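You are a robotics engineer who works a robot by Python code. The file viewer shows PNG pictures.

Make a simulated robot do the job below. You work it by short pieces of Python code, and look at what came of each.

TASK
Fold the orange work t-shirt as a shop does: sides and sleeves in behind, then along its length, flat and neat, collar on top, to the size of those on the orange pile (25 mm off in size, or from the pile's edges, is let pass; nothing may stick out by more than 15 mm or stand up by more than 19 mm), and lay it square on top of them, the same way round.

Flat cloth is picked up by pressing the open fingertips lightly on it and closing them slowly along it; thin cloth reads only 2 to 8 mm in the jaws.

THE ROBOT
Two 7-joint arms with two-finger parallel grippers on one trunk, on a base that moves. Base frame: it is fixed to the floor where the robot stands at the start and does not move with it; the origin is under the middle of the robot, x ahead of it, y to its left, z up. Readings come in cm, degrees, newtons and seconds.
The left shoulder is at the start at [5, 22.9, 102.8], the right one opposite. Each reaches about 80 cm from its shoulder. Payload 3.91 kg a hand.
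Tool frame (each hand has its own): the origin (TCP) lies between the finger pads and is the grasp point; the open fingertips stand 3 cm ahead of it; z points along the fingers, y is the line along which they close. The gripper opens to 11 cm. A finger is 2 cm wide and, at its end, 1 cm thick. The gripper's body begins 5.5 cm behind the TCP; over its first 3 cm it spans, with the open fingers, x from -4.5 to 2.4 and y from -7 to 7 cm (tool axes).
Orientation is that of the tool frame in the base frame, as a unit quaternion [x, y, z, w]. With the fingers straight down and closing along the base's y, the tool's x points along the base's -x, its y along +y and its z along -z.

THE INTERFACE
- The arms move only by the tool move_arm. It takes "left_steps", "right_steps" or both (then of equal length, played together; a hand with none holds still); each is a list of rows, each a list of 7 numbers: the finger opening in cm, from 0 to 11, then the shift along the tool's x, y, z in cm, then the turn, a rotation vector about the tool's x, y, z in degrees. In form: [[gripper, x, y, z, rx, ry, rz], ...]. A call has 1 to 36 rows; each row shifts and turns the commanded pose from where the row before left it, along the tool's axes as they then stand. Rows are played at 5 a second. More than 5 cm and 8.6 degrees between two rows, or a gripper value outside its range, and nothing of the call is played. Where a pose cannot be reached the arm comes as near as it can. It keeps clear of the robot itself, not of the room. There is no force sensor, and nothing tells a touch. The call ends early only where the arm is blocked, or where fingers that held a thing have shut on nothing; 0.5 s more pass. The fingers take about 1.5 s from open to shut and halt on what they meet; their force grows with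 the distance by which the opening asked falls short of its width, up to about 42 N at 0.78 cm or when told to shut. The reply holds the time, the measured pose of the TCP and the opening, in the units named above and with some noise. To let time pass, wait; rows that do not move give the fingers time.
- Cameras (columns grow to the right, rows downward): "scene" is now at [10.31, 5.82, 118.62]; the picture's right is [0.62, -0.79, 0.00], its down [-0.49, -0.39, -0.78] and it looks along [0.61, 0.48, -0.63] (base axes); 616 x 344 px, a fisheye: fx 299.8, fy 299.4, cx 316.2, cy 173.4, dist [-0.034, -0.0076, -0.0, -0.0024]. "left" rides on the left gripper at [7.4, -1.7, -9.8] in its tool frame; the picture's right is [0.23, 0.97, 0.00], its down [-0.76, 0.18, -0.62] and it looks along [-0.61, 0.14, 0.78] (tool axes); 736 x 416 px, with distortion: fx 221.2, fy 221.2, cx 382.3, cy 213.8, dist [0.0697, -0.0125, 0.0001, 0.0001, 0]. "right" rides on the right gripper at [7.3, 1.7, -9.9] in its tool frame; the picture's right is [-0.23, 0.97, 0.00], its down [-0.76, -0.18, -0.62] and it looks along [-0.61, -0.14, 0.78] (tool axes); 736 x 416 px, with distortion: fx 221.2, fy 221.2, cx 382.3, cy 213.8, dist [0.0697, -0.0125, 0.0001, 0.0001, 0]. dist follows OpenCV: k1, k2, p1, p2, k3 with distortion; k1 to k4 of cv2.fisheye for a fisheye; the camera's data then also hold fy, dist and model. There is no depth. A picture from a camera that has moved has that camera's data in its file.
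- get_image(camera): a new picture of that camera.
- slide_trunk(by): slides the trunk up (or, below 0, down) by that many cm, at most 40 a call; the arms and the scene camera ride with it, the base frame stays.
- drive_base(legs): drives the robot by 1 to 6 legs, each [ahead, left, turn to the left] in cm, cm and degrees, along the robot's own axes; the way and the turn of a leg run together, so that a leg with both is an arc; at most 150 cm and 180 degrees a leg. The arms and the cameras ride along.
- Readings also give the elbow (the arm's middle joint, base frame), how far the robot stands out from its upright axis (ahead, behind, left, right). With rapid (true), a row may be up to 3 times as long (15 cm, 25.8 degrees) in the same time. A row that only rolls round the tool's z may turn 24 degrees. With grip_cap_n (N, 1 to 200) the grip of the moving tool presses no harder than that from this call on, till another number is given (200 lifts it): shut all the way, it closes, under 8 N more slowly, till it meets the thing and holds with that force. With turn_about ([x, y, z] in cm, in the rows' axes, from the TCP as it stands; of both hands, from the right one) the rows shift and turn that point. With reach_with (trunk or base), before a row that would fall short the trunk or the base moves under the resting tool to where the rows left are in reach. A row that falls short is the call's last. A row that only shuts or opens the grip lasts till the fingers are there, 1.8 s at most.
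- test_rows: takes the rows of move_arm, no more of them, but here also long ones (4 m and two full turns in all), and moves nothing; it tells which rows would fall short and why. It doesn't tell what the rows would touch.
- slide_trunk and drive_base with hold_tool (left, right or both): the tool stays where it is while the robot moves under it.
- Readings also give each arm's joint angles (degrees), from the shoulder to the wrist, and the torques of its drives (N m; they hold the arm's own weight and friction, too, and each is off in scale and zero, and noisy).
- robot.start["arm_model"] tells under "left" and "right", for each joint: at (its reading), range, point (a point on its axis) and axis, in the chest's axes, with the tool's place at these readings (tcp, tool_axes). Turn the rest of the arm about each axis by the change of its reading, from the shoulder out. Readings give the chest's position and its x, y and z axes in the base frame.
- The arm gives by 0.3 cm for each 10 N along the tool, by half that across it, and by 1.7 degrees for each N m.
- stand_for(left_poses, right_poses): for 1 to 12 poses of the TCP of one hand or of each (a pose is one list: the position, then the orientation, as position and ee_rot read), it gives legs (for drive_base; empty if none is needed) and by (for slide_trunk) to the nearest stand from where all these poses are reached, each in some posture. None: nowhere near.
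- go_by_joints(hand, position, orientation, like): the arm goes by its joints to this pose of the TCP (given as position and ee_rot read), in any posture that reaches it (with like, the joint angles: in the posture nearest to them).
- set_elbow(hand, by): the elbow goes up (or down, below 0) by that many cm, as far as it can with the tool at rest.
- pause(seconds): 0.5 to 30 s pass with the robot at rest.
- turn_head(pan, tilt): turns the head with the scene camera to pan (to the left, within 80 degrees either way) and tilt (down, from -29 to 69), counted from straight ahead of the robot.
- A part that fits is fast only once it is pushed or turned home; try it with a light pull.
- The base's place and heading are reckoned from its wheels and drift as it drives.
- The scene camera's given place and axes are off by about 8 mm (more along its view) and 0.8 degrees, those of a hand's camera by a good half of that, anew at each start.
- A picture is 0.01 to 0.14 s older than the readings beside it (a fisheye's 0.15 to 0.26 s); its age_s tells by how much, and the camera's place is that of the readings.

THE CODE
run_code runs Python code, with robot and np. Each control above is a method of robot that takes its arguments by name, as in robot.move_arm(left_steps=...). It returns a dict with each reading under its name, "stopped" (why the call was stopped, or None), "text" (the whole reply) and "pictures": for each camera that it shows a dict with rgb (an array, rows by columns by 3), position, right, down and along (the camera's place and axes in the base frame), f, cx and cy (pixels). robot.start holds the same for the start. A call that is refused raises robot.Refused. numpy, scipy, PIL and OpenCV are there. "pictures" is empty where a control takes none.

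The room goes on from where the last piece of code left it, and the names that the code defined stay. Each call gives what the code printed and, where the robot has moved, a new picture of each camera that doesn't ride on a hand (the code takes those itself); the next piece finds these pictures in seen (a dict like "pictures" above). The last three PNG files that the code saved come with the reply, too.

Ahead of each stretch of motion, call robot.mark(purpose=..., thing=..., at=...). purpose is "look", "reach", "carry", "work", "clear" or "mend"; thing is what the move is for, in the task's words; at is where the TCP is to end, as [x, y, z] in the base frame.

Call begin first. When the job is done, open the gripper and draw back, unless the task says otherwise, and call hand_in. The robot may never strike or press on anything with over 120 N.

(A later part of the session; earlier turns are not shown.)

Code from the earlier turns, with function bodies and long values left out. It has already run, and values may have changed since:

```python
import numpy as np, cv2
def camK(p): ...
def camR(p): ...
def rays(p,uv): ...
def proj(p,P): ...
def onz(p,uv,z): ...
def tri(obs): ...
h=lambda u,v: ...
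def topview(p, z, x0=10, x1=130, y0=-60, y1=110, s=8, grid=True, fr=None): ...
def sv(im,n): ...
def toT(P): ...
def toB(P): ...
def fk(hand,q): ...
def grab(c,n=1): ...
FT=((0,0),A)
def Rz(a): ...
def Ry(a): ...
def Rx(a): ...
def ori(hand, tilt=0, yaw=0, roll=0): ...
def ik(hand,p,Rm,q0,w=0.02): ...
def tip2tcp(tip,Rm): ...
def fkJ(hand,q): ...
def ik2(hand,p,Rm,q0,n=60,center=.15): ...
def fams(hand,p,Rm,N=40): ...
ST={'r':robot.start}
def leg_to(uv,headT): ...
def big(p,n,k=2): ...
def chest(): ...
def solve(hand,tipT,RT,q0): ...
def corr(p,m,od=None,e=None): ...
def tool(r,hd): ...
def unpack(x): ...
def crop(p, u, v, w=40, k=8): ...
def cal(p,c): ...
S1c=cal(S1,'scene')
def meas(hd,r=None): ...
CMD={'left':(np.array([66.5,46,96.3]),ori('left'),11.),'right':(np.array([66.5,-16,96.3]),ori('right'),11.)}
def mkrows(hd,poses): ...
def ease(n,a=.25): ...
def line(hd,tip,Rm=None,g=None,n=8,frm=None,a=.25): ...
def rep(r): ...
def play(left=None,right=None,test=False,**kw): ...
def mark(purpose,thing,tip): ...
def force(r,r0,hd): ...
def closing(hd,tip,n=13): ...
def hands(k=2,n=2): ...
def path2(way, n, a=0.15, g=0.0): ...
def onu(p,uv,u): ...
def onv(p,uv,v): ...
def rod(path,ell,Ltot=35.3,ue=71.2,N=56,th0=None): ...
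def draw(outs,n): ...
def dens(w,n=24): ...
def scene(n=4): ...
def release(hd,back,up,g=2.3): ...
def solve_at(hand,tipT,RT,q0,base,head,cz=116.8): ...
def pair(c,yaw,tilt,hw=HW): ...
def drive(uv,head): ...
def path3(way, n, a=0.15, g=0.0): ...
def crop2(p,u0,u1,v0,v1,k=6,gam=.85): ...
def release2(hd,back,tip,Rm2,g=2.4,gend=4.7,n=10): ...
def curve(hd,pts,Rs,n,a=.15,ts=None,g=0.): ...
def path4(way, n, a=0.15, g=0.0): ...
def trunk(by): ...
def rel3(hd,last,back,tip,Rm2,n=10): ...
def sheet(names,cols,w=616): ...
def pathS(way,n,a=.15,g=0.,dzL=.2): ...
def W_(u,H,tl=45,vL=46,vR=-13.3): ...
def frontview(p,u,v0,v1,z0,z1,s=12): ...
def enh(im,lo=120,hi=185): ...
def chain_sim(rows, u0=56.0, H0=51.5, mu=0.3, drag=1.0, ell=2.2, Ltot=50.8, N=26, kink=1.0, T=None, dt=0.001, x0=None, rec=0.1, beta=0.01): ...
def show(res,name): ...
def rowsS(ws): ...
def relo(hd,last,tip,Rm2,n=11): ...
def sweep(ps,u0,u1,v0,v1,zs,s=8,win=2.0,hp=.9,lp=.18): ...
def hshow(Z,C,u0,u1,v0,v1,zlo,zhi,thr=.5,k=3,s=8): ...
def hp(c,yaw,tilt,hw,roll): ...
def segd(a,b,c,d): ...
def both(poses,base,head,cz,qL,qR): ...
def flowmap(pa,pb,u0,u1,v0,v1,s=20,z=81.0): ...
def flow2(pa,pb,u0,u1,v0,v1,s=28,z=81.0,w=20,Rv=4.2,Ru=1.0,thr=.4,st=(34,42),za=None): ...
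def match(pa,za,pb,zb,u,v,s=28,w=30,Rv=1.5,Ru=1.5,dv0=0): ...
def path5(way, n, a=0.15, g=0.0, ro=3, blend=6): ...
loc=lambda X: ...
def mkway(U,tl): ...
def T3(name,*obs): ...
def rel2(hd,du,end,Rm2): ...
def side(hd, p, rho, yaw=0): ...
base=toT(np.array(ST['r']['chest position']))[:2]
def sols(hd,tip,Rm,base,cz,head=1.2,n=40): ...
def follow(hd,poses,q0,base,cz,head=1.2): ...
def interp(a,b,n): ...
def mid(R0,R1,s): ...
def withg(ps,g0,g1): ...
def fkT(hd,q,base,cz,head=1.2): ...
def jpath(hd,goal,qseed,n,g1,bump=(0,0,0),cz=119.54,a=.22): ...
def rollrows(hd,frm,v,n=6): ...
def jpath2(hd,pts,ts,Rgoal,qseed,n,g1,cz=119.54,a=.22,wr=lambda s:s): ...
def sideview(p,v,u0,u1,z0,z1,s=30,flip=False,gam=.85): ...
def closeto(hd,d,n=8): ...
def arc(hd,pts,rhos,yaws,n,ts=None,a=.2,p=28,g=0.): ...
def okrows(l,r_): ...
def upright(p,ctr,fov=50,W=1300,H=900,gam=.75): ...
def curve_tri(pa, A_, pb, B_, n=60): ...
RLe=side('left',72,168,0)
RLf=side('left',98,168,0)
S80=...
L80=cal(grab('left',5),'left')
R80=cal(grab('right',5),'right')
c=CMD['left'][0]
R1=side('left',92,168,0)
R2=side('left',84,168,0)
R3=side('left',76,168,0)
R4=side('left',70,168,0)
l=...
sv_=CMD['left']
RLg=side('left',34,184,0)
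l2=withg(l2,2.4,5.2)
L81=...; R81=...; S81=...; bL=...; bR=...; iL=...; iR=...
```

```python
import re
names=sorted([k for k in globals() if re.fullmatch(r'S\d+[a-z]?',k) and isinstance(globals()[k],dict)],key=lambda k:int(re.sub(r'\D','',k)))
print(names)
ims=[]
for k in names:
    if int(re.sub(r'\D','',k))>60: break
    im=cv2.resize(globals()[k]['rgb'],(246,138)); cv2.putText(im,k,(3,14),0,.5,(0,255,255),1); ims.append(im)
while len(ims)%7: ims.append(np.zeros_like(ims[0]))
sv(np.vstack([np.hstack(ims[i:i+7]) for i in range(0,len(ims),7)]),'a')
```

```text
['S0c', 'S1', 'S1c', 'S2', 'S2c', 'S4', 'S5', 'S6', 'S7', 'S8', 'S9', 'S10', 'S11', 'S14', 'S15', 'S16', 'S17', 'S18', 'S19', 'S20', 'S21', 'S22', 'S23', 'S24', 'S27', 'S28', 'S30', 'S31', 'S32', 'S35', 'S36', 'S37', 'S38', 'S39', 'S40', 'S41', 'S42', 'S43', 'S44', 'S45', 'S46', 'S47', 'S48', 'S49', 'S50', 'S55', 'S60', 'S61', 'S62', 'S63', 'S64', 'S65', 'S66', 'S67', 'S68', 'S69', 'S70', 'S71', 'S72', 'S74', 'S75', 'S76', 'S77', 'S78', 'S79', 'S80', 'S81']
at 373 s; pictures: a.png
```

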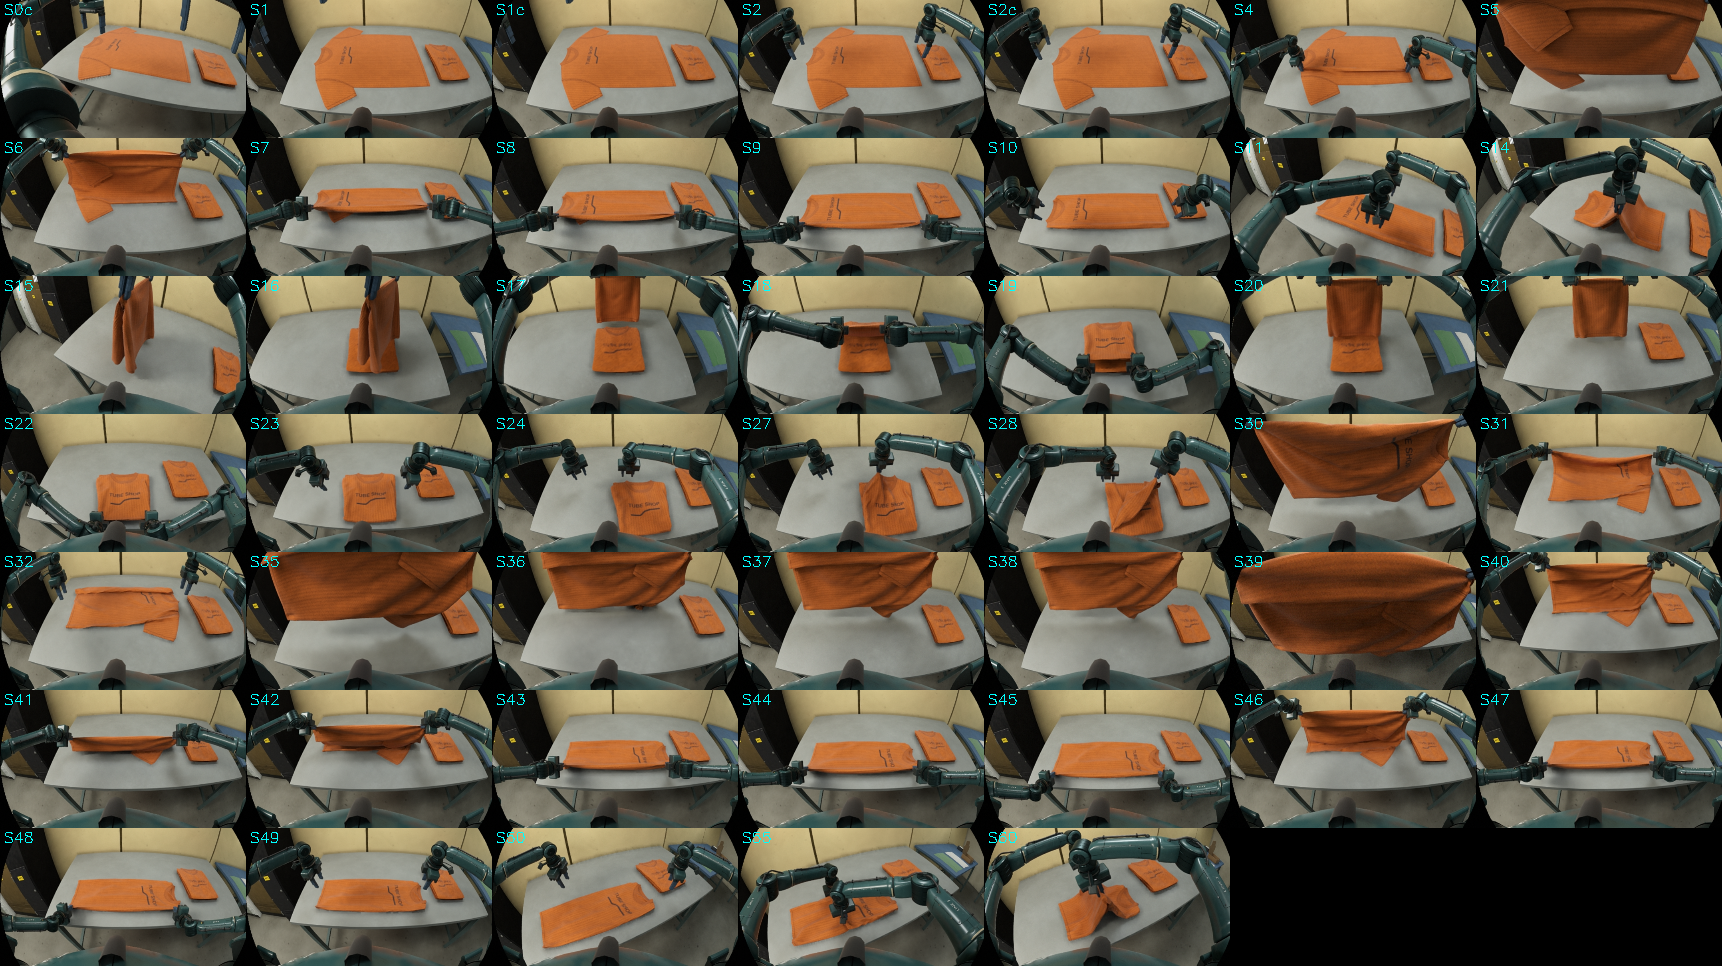

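```python
im=topview(S1c,80.2,35,125,-5,65,s=13,fr=FT); sv(im,'a')
T3('L fold top',(S81,(488,490)),(L81,bL(745,695)))
T3('L shoulder pt',(S81,(531,471)),(L81,bL(795,447)))
T3('L collar tip',(S81,(556,521)),(L81,bL(882,610)),(R81,bR(243,660)))
T3('L neck pt',(S81,(540,494)),(R81,bR(312,603)))
T3('R shoulder pt',(S81,(757,443)),(L81,bL(872,246)))
T3('R collar tip',(S81,(727,501)),(L81,bL(888,428)))
for o in curve_tri(L81,[bL(*q) for q in [(700,675),(650,630),(600,570),(540,510),(480,450),(400,410)]],S81,[(487,490),(485,465),(477,435),(471,400),(474,370),(481,335),(490,305)]): print('left edge low',o)
sv(sideview(L81,-29,46,70,78,94,s=50,flip=True),'b')
```

```text
L fold top [ 52.6 -28.5  81.6] [0.09, 0.09]
L shoulder pt [ 52.7 -32.8  85.7] [0.32, 0.32]
L collar tip [ 50.4 -34.4  80.8] [0.05, 0.28, 0.24]
L neck pt [ 52.5 -33.   81.6] [0.02, 0.02]
R shoulder pt [ 54.3 -50.2  87.5] [0.2, 0.2]
R collar tip [ 52.7 -48.7  80.5] [0.14, 0.14]
left edge low ([53.7, -28.3, 82.1], 0.02)
left edge low ([54.8, -28.1, 83.1], 0.02)
left edge low ([55.8, -27.8, 84.5], 0.02)
left edge low ([57.0, -27.5, 85.9], 0.02)
left edge low ([58.3, -27.3, 87.1], 0.01)
left edge low ([60.1, -27.3, 87.7], 0.01)
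at 373 s; pictures: a.png, b.png
```

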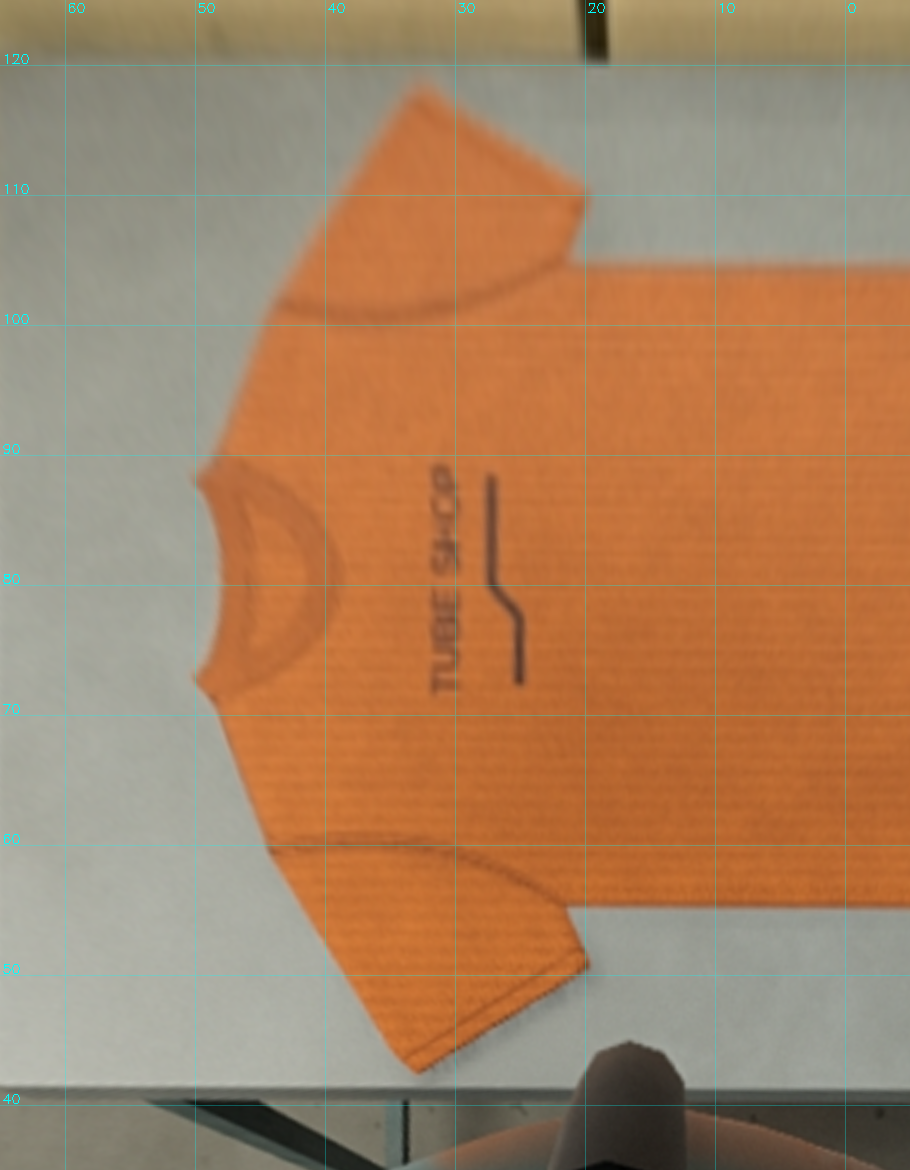

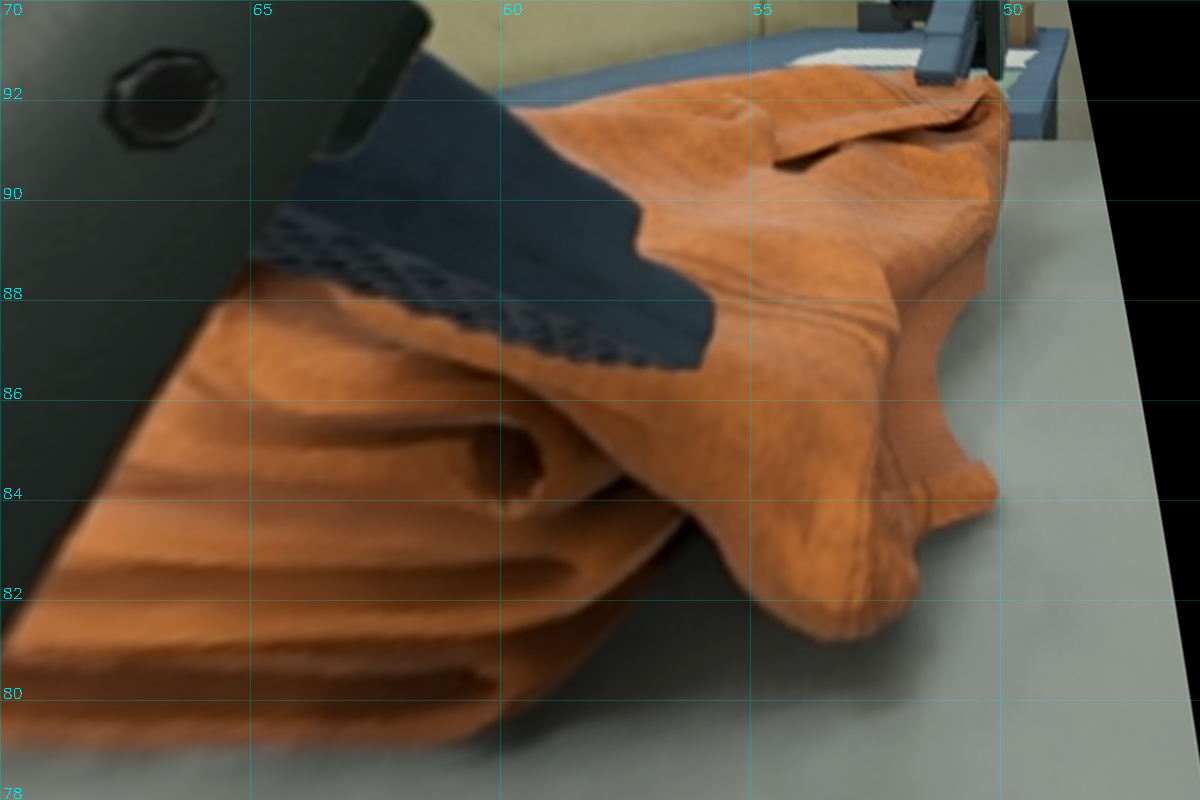

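```python
T3('corner tip',(S81,(706,339)),(R81,bR(850,433)),(L81,bL(636,198)))
T3('corner low',(S81,(708,350)),(R81,bR(876,460)))
T3('lip kink',(S81,(678,385)),(R81,bR(680,522)),(L81,bL(682,262)))
for o in curve_tri(R81,[bR(*q) for q in [(305,492),(400,455),(520,460),(610,485),(680,515),(760,480),(810,452)]],S81,[(531,471),(560,447),(600,425),(630,400),(655,387),(678,384),(700,365),(706,339)]): print('lip',o)
sv(crop2(S81,600,780,290,440,k=14,gam=.8),'a'); i2,b2=upright(R81,[62,-45,89.5],28); sv(i2,'b')
```

```text
corner tip [ 63.  -46.5  89.3] [0.07, 0.18, 0.16]
corner low [ 63.  -47.   88.4] [0.32, 0.32]
lip kink [ 59.9 -44.3  87.2] [0.08, 0.47, 0.54]
lip ([52.6, -32.8, 85.2], 0.02)
lip ([54.8, -36.6, 87.1], 0.02)
lip ([57.3, -39.7, 87.5], 0.01)
lip ([59.1, -41.4, 87.0], 0.01)
lip ([60.2, -43.2, 86.5], 0.0)
lip ([60.9, -45.8, 88.1], 0.02)
lip ([61.9, -46.3, 88.8], 0.01)
at 373 s; pictures: a.png, b.png
```

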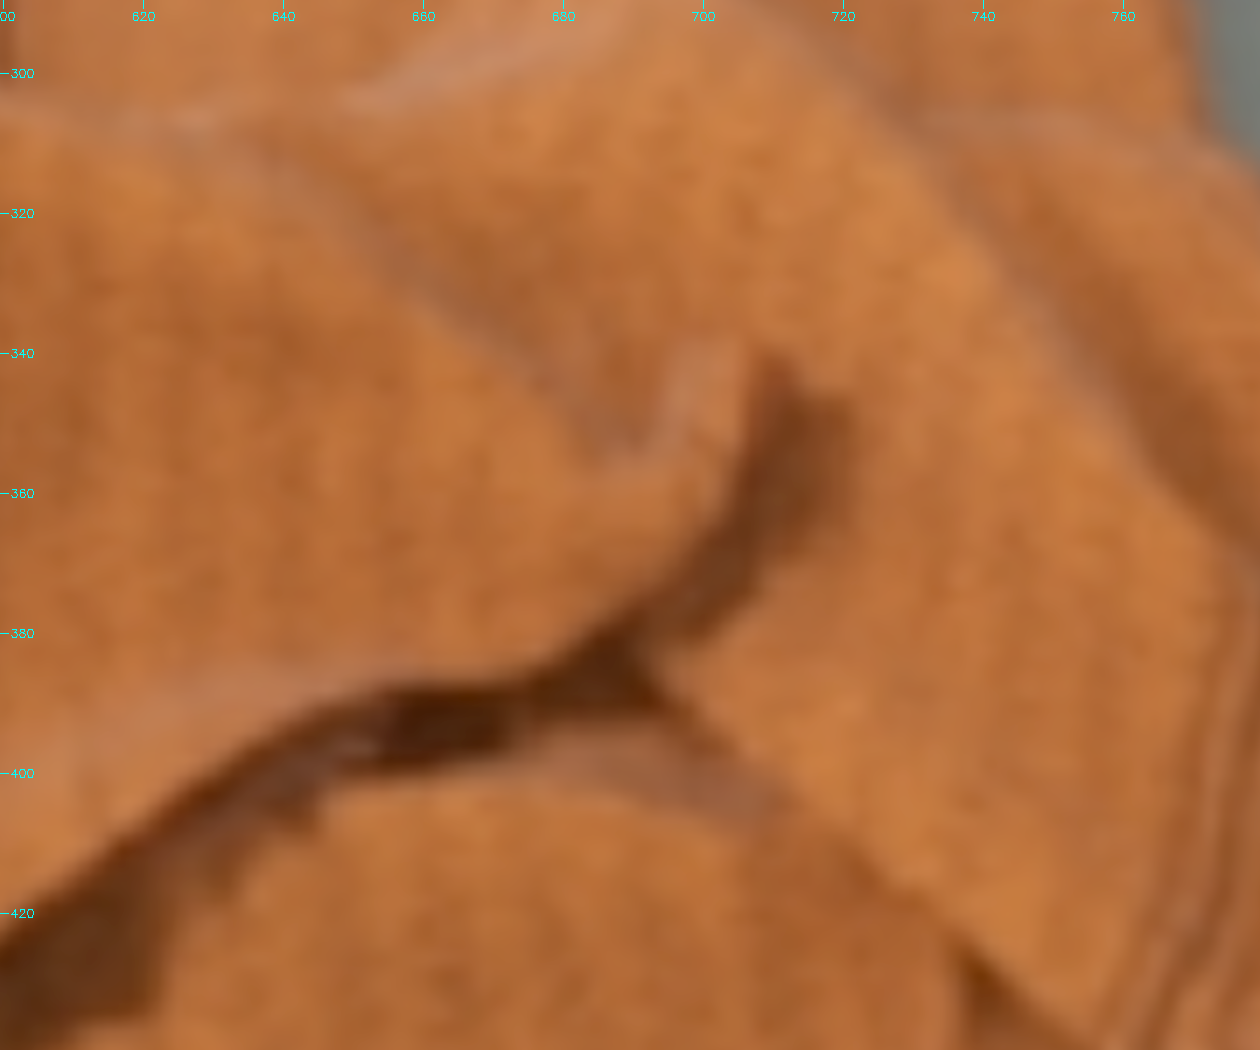

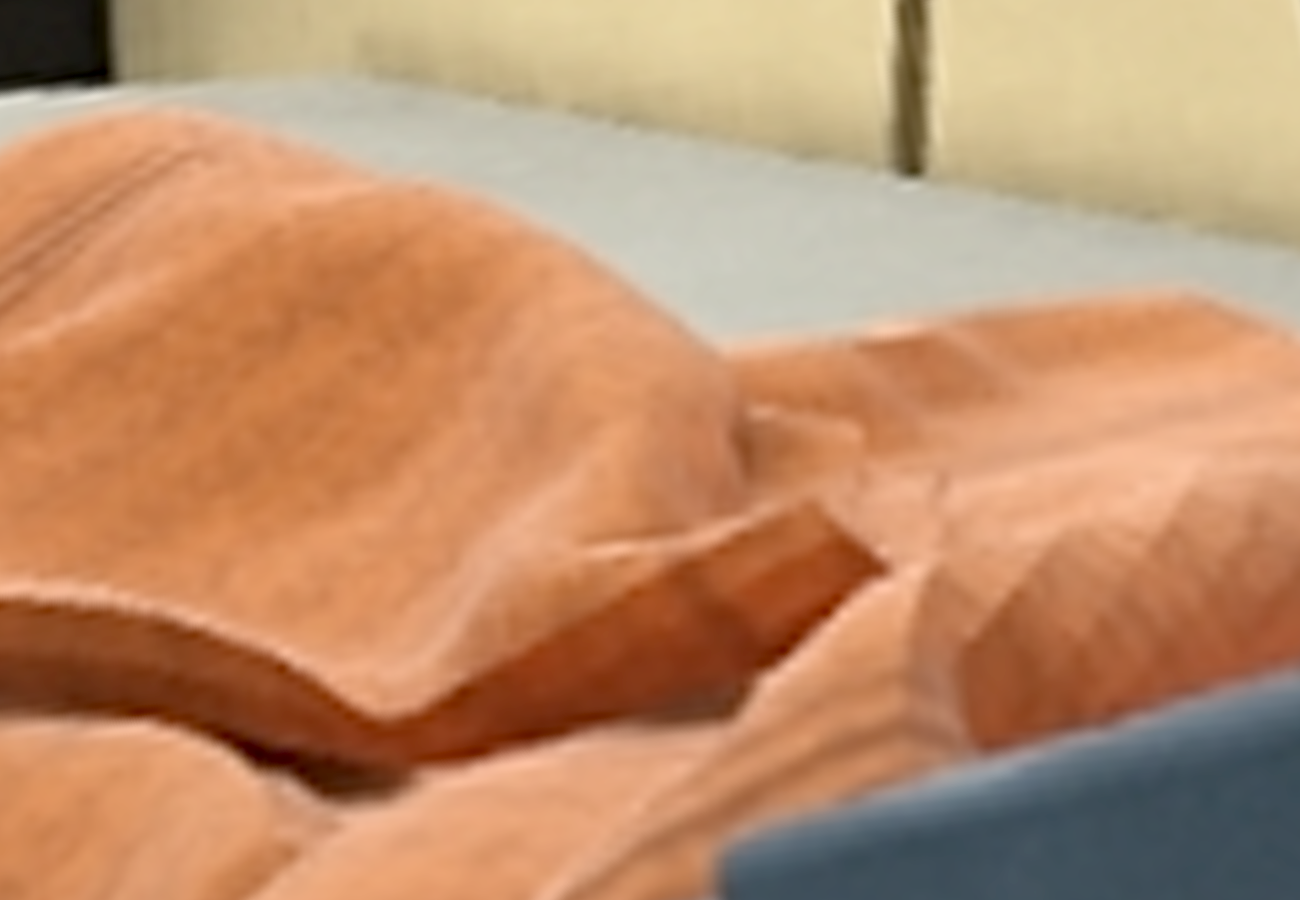

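```python
eL=np.array([.36,.42,-.28]); RLh=side('left',25,177,0); P=np.array([55.45,-32.9,84.75])-eL
l=curve('left',[P+[-.2,7.3,.3],P+[0,3.6,0],P+[0,0,.25]],[RLh,RLh,RLh],12,a=.25,ts=[0,.33,.66,1]); l=withg(l,5.2,6.2)
if okrows(l,None):
    r=play(l,None); S82=scene(6); L82=cal(grab('left',4),'left'); R82=cal(grab('right',4),'right')
    sv(crop2(S82,380,880,250,560,k=6),'a'); iL,bL=upright(L82,[55,-32,85],70); sv(iL,'b'); iR,bR=upright(R82,[56,-35,86],45); sv(iR,'c')
```

```text
left 12 max step 1.29 3.84
every row is in reach
t 375.3 stopped None chest z 112.01
  left tip [ 55.38 -32.93  84.98] err [ 0.29  0.39 -0.3 ] rot [-0.3 -0.2 -0.6] g 6.12 q [39, 57, -62, 112, -59, 45, -160] tq [9.62, 3.11, 5.8, 2.46, 0.68, -0.26, 0.0]
  right tip [ 55.5  -54.15  88.3 ] err [ 0.2   0.45 -0.3 ] rot [-0.  -0.6 -0.1] g 0.25 q [40, 73, -60, 116, -49, 48, -168] tq [6.98, 5.91, 5.25, 1.67, 0.51, -0.27, 0.03]
at 376 s; pictures: scene, a.png, b.png, c.png
```

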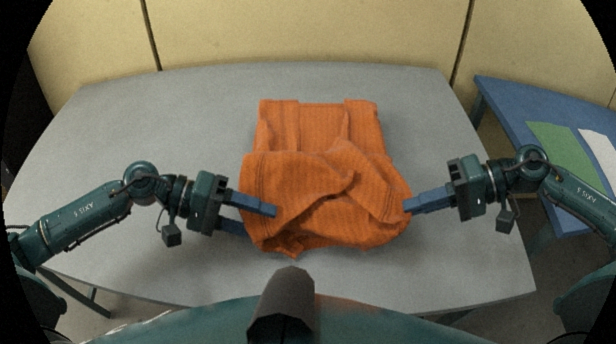

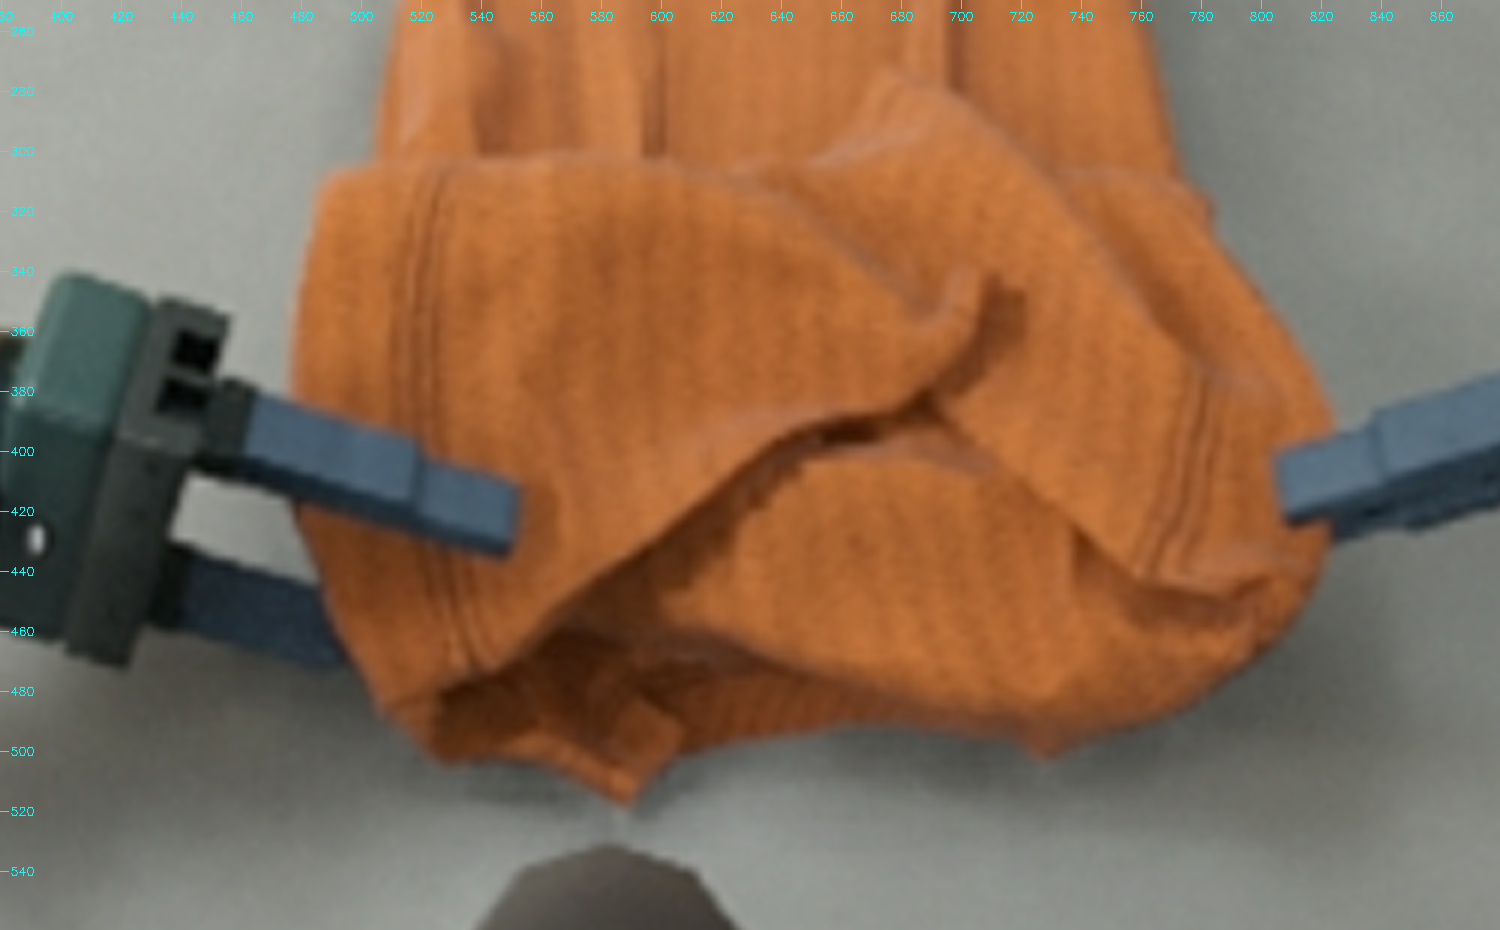

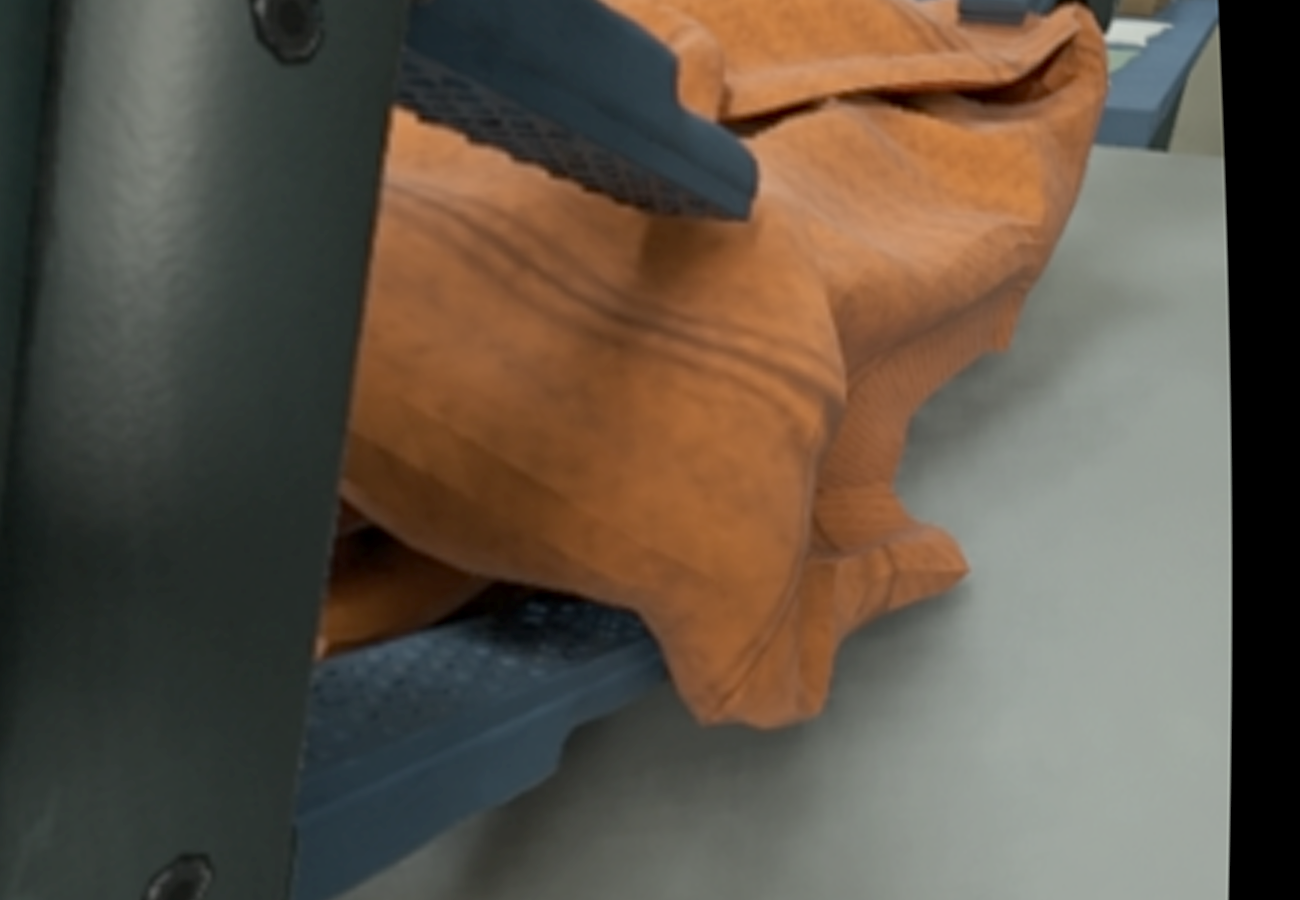

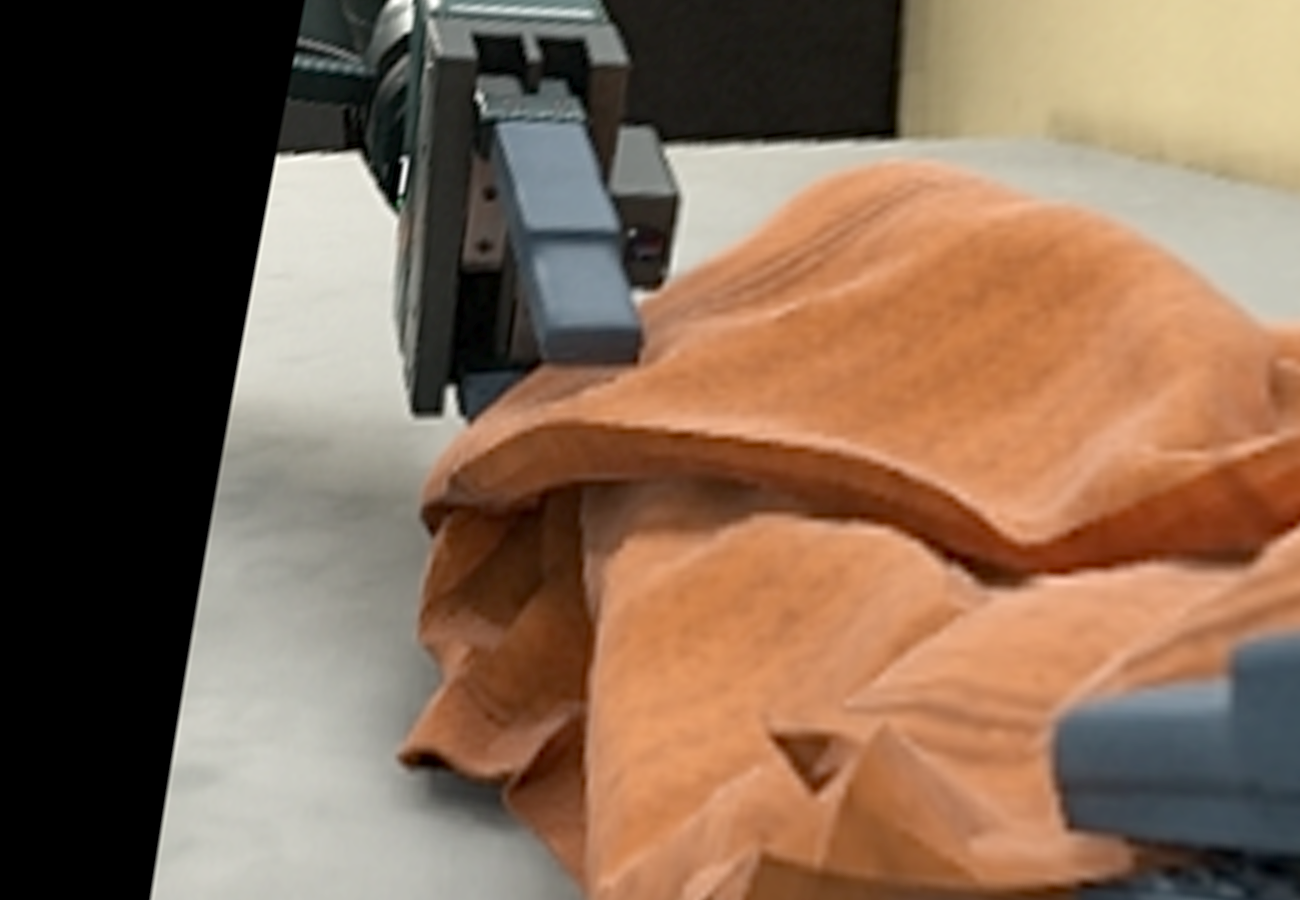

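```python
c=CMD['left'][0]; RLi=side('left',8,172,0)
l=curve('left',[c+[0,1.2,2.6],c+[0,3.2,5.2],c+[.2,4.6,6.4]],[side('left',22,177,0),side('left',14,174,0),RLi],13,a=.25); l=withg(l,6.2,5.6)
r_=line('right',CMD['right'][0]+[0,1.0,2.0],n=13)
for q in [l[-1]]:
    print(follow('left',[p[:2] for p in l],ST['r']['left_joint angles'],base,112.0)[2][-1])
if okrows(l,r_):
    r=play(l,r_); S83=scene(6); L83=cal(grab('left',4),'left'); R83=cal(grab('right',4),'right')
    sv(crop2(S83,340,880,230,560,k=5.6),'a'); iL,bL=upright(L83,[55,-30,88],70); sv(iL,'b'); iR,bR=upright(R83,[56,-33,88],45); sv(iR,'c')
```

```text
([6, 34, -7, 110, -66, 78, -151], np.float64(0.0), 87)
left 13 max step 1.03 2.62
right 13 max step 0.23 0.0
every row is in reach
t 378.7 stopped None chest z 111.98
  left tip [ 55.6  -28.31  91.4 ] err [ 0.31  0.41 -0.28] rot [-0.3 -0.2 -0.5] g 5.72 q [22, 59, -39, 108, -39, 56, -170] tq [8.95, 5.56, 5.4, 3.05, 0.85, -0.04, 0.04]
  right tip [ 55.44 -53.14  90.36] err [ 0.14  0.46 -0.24] rot [-0.  -0.6 -0.1] g 0.25 q [43, 73, -59, 118, -50, 48, -163] tq [7.32, 5.95, 5.5, 1.58, 0.56, -0.29, 0.06]
at 379 s; pictures: scene, a.png, b.png, c.png
```

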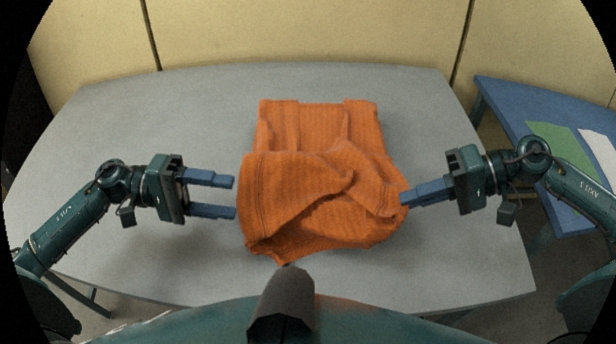

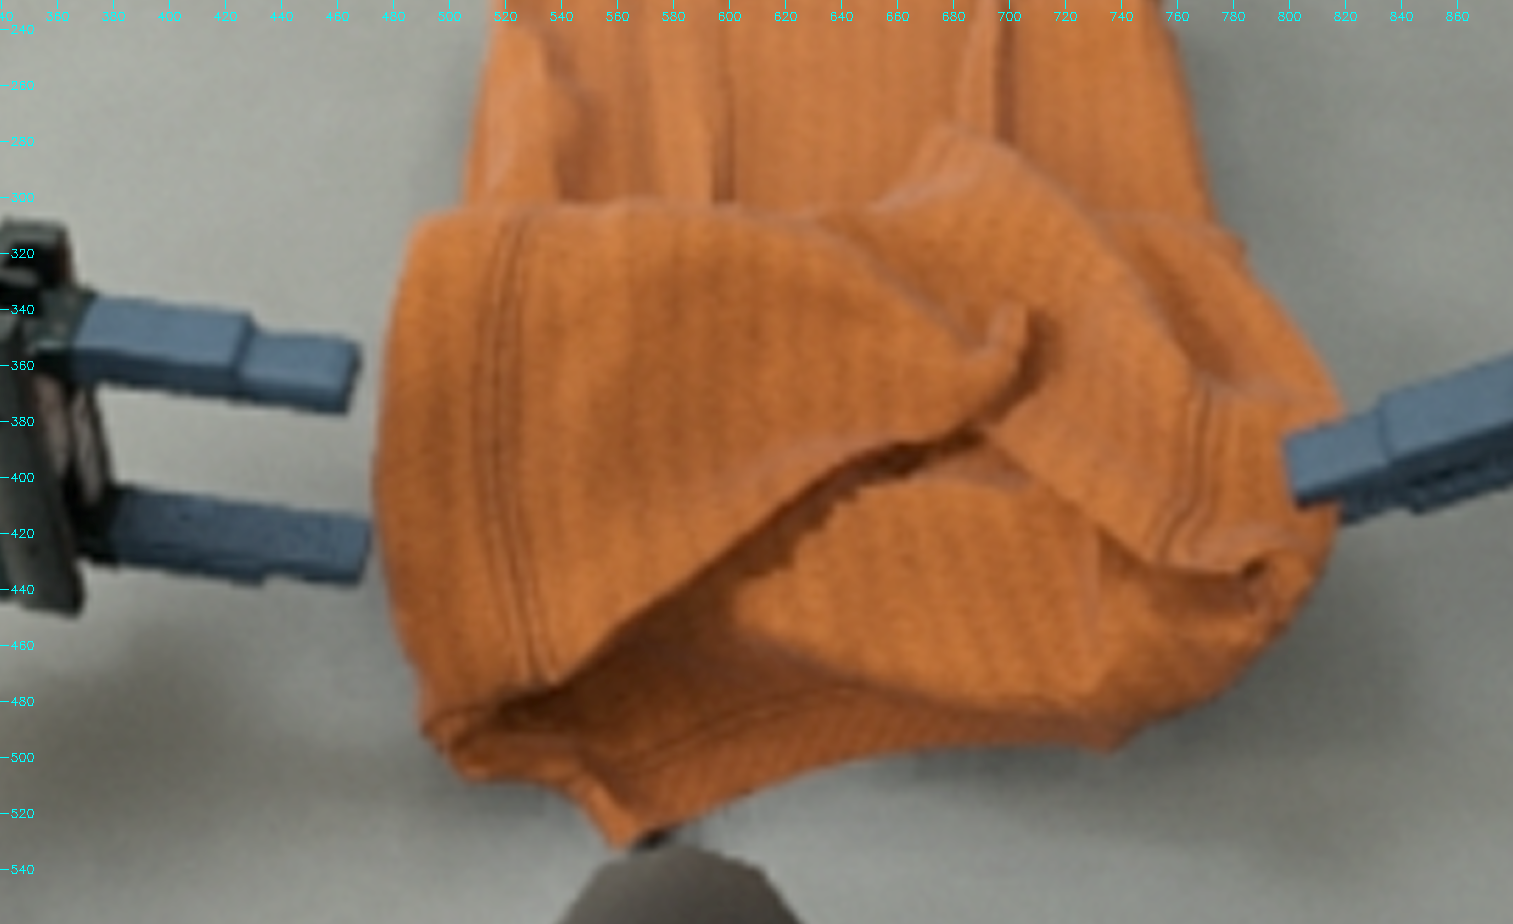

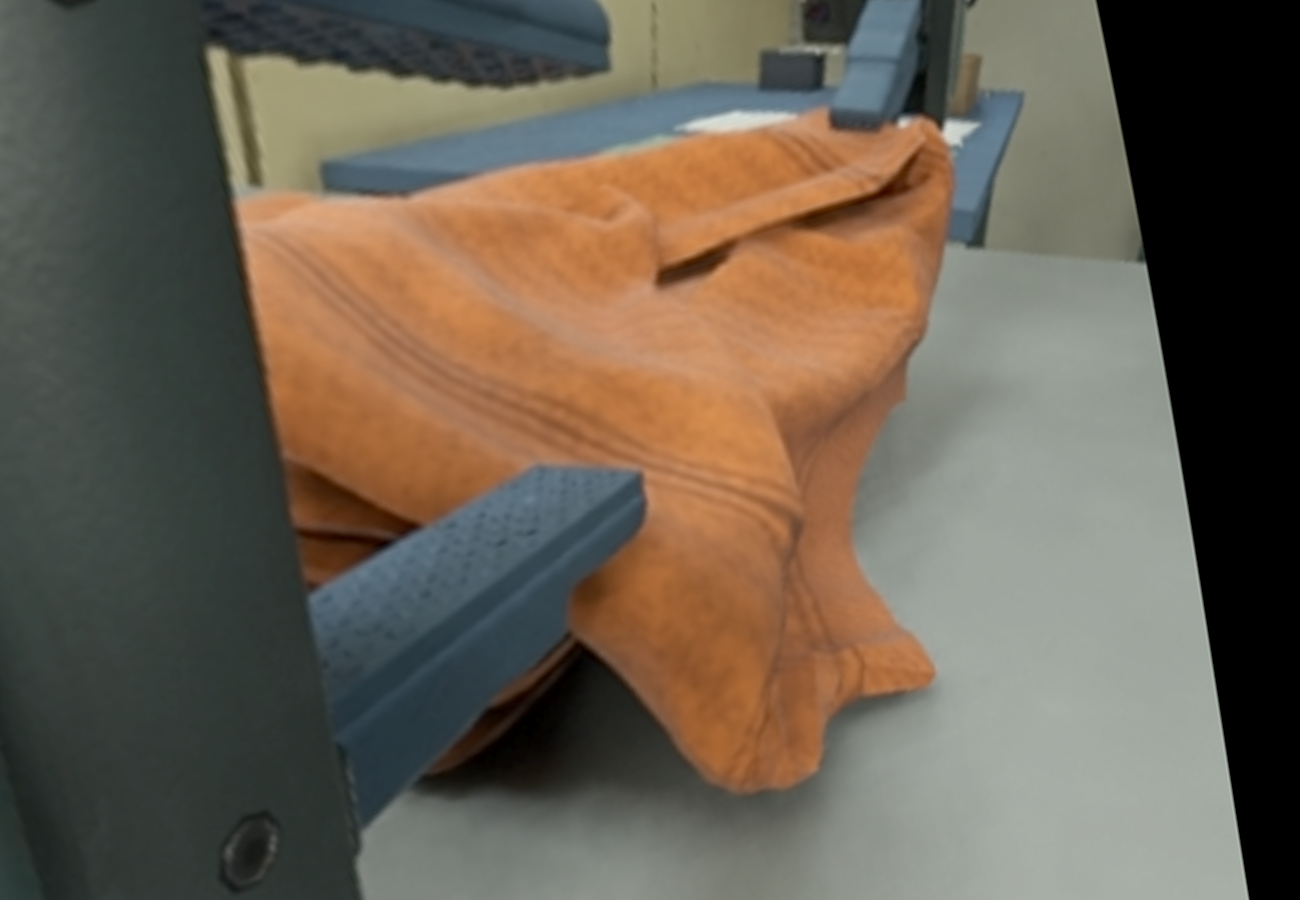

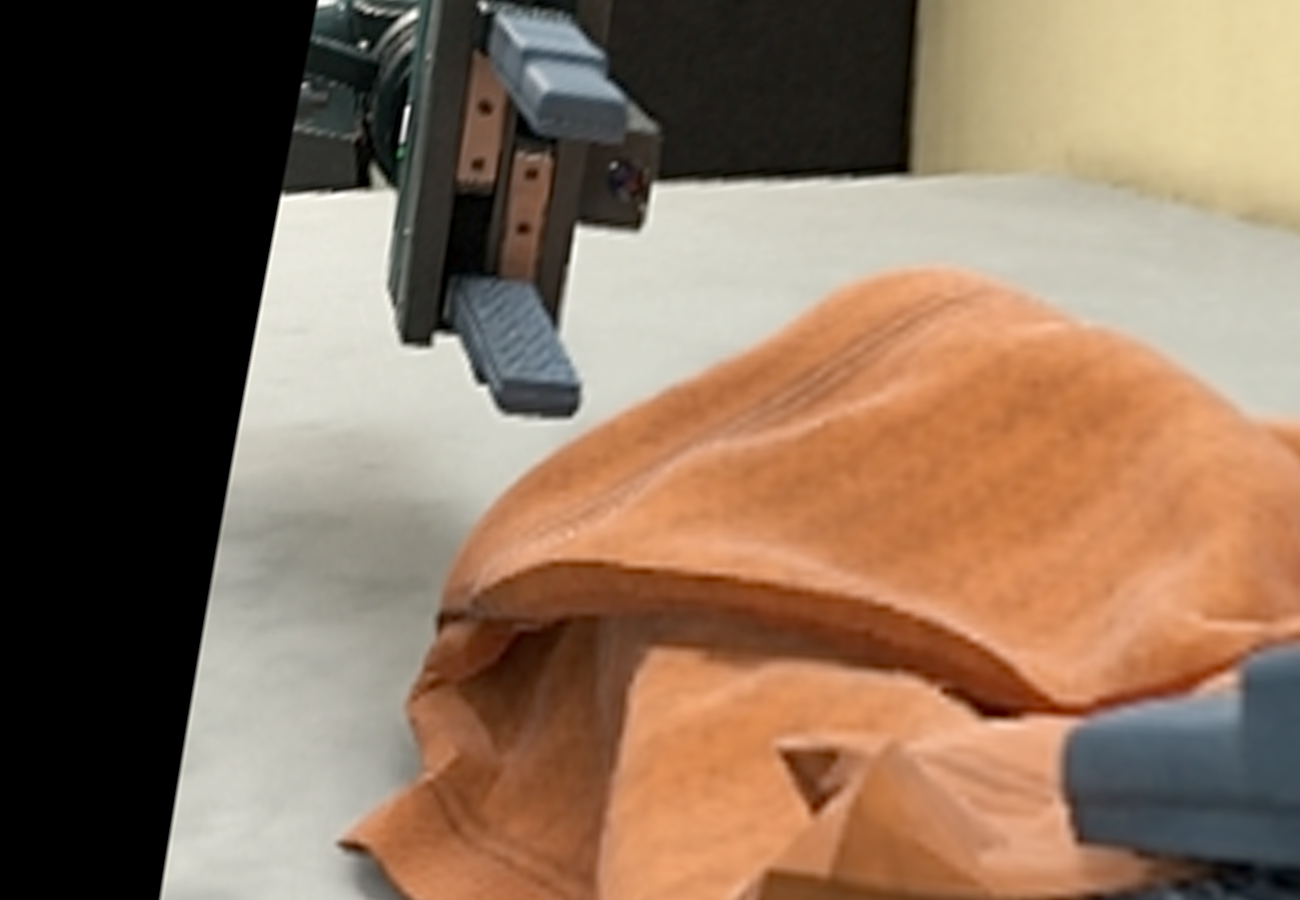

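```python
iL,bL=upright(L83,[55,-48,88],32); sv(iL,'b'); sv(crop2(S83,660,860,330,520,k=12,gam=.8),'a'); iR,bR=upright(R83,[55,-50,88.5],60); sv(iR,'c'); print(toT(L83['position']))
```

```text
[ 49.41 -15.93  95.18]
at 379 s; pictures: b.png, a.png, c.png
```

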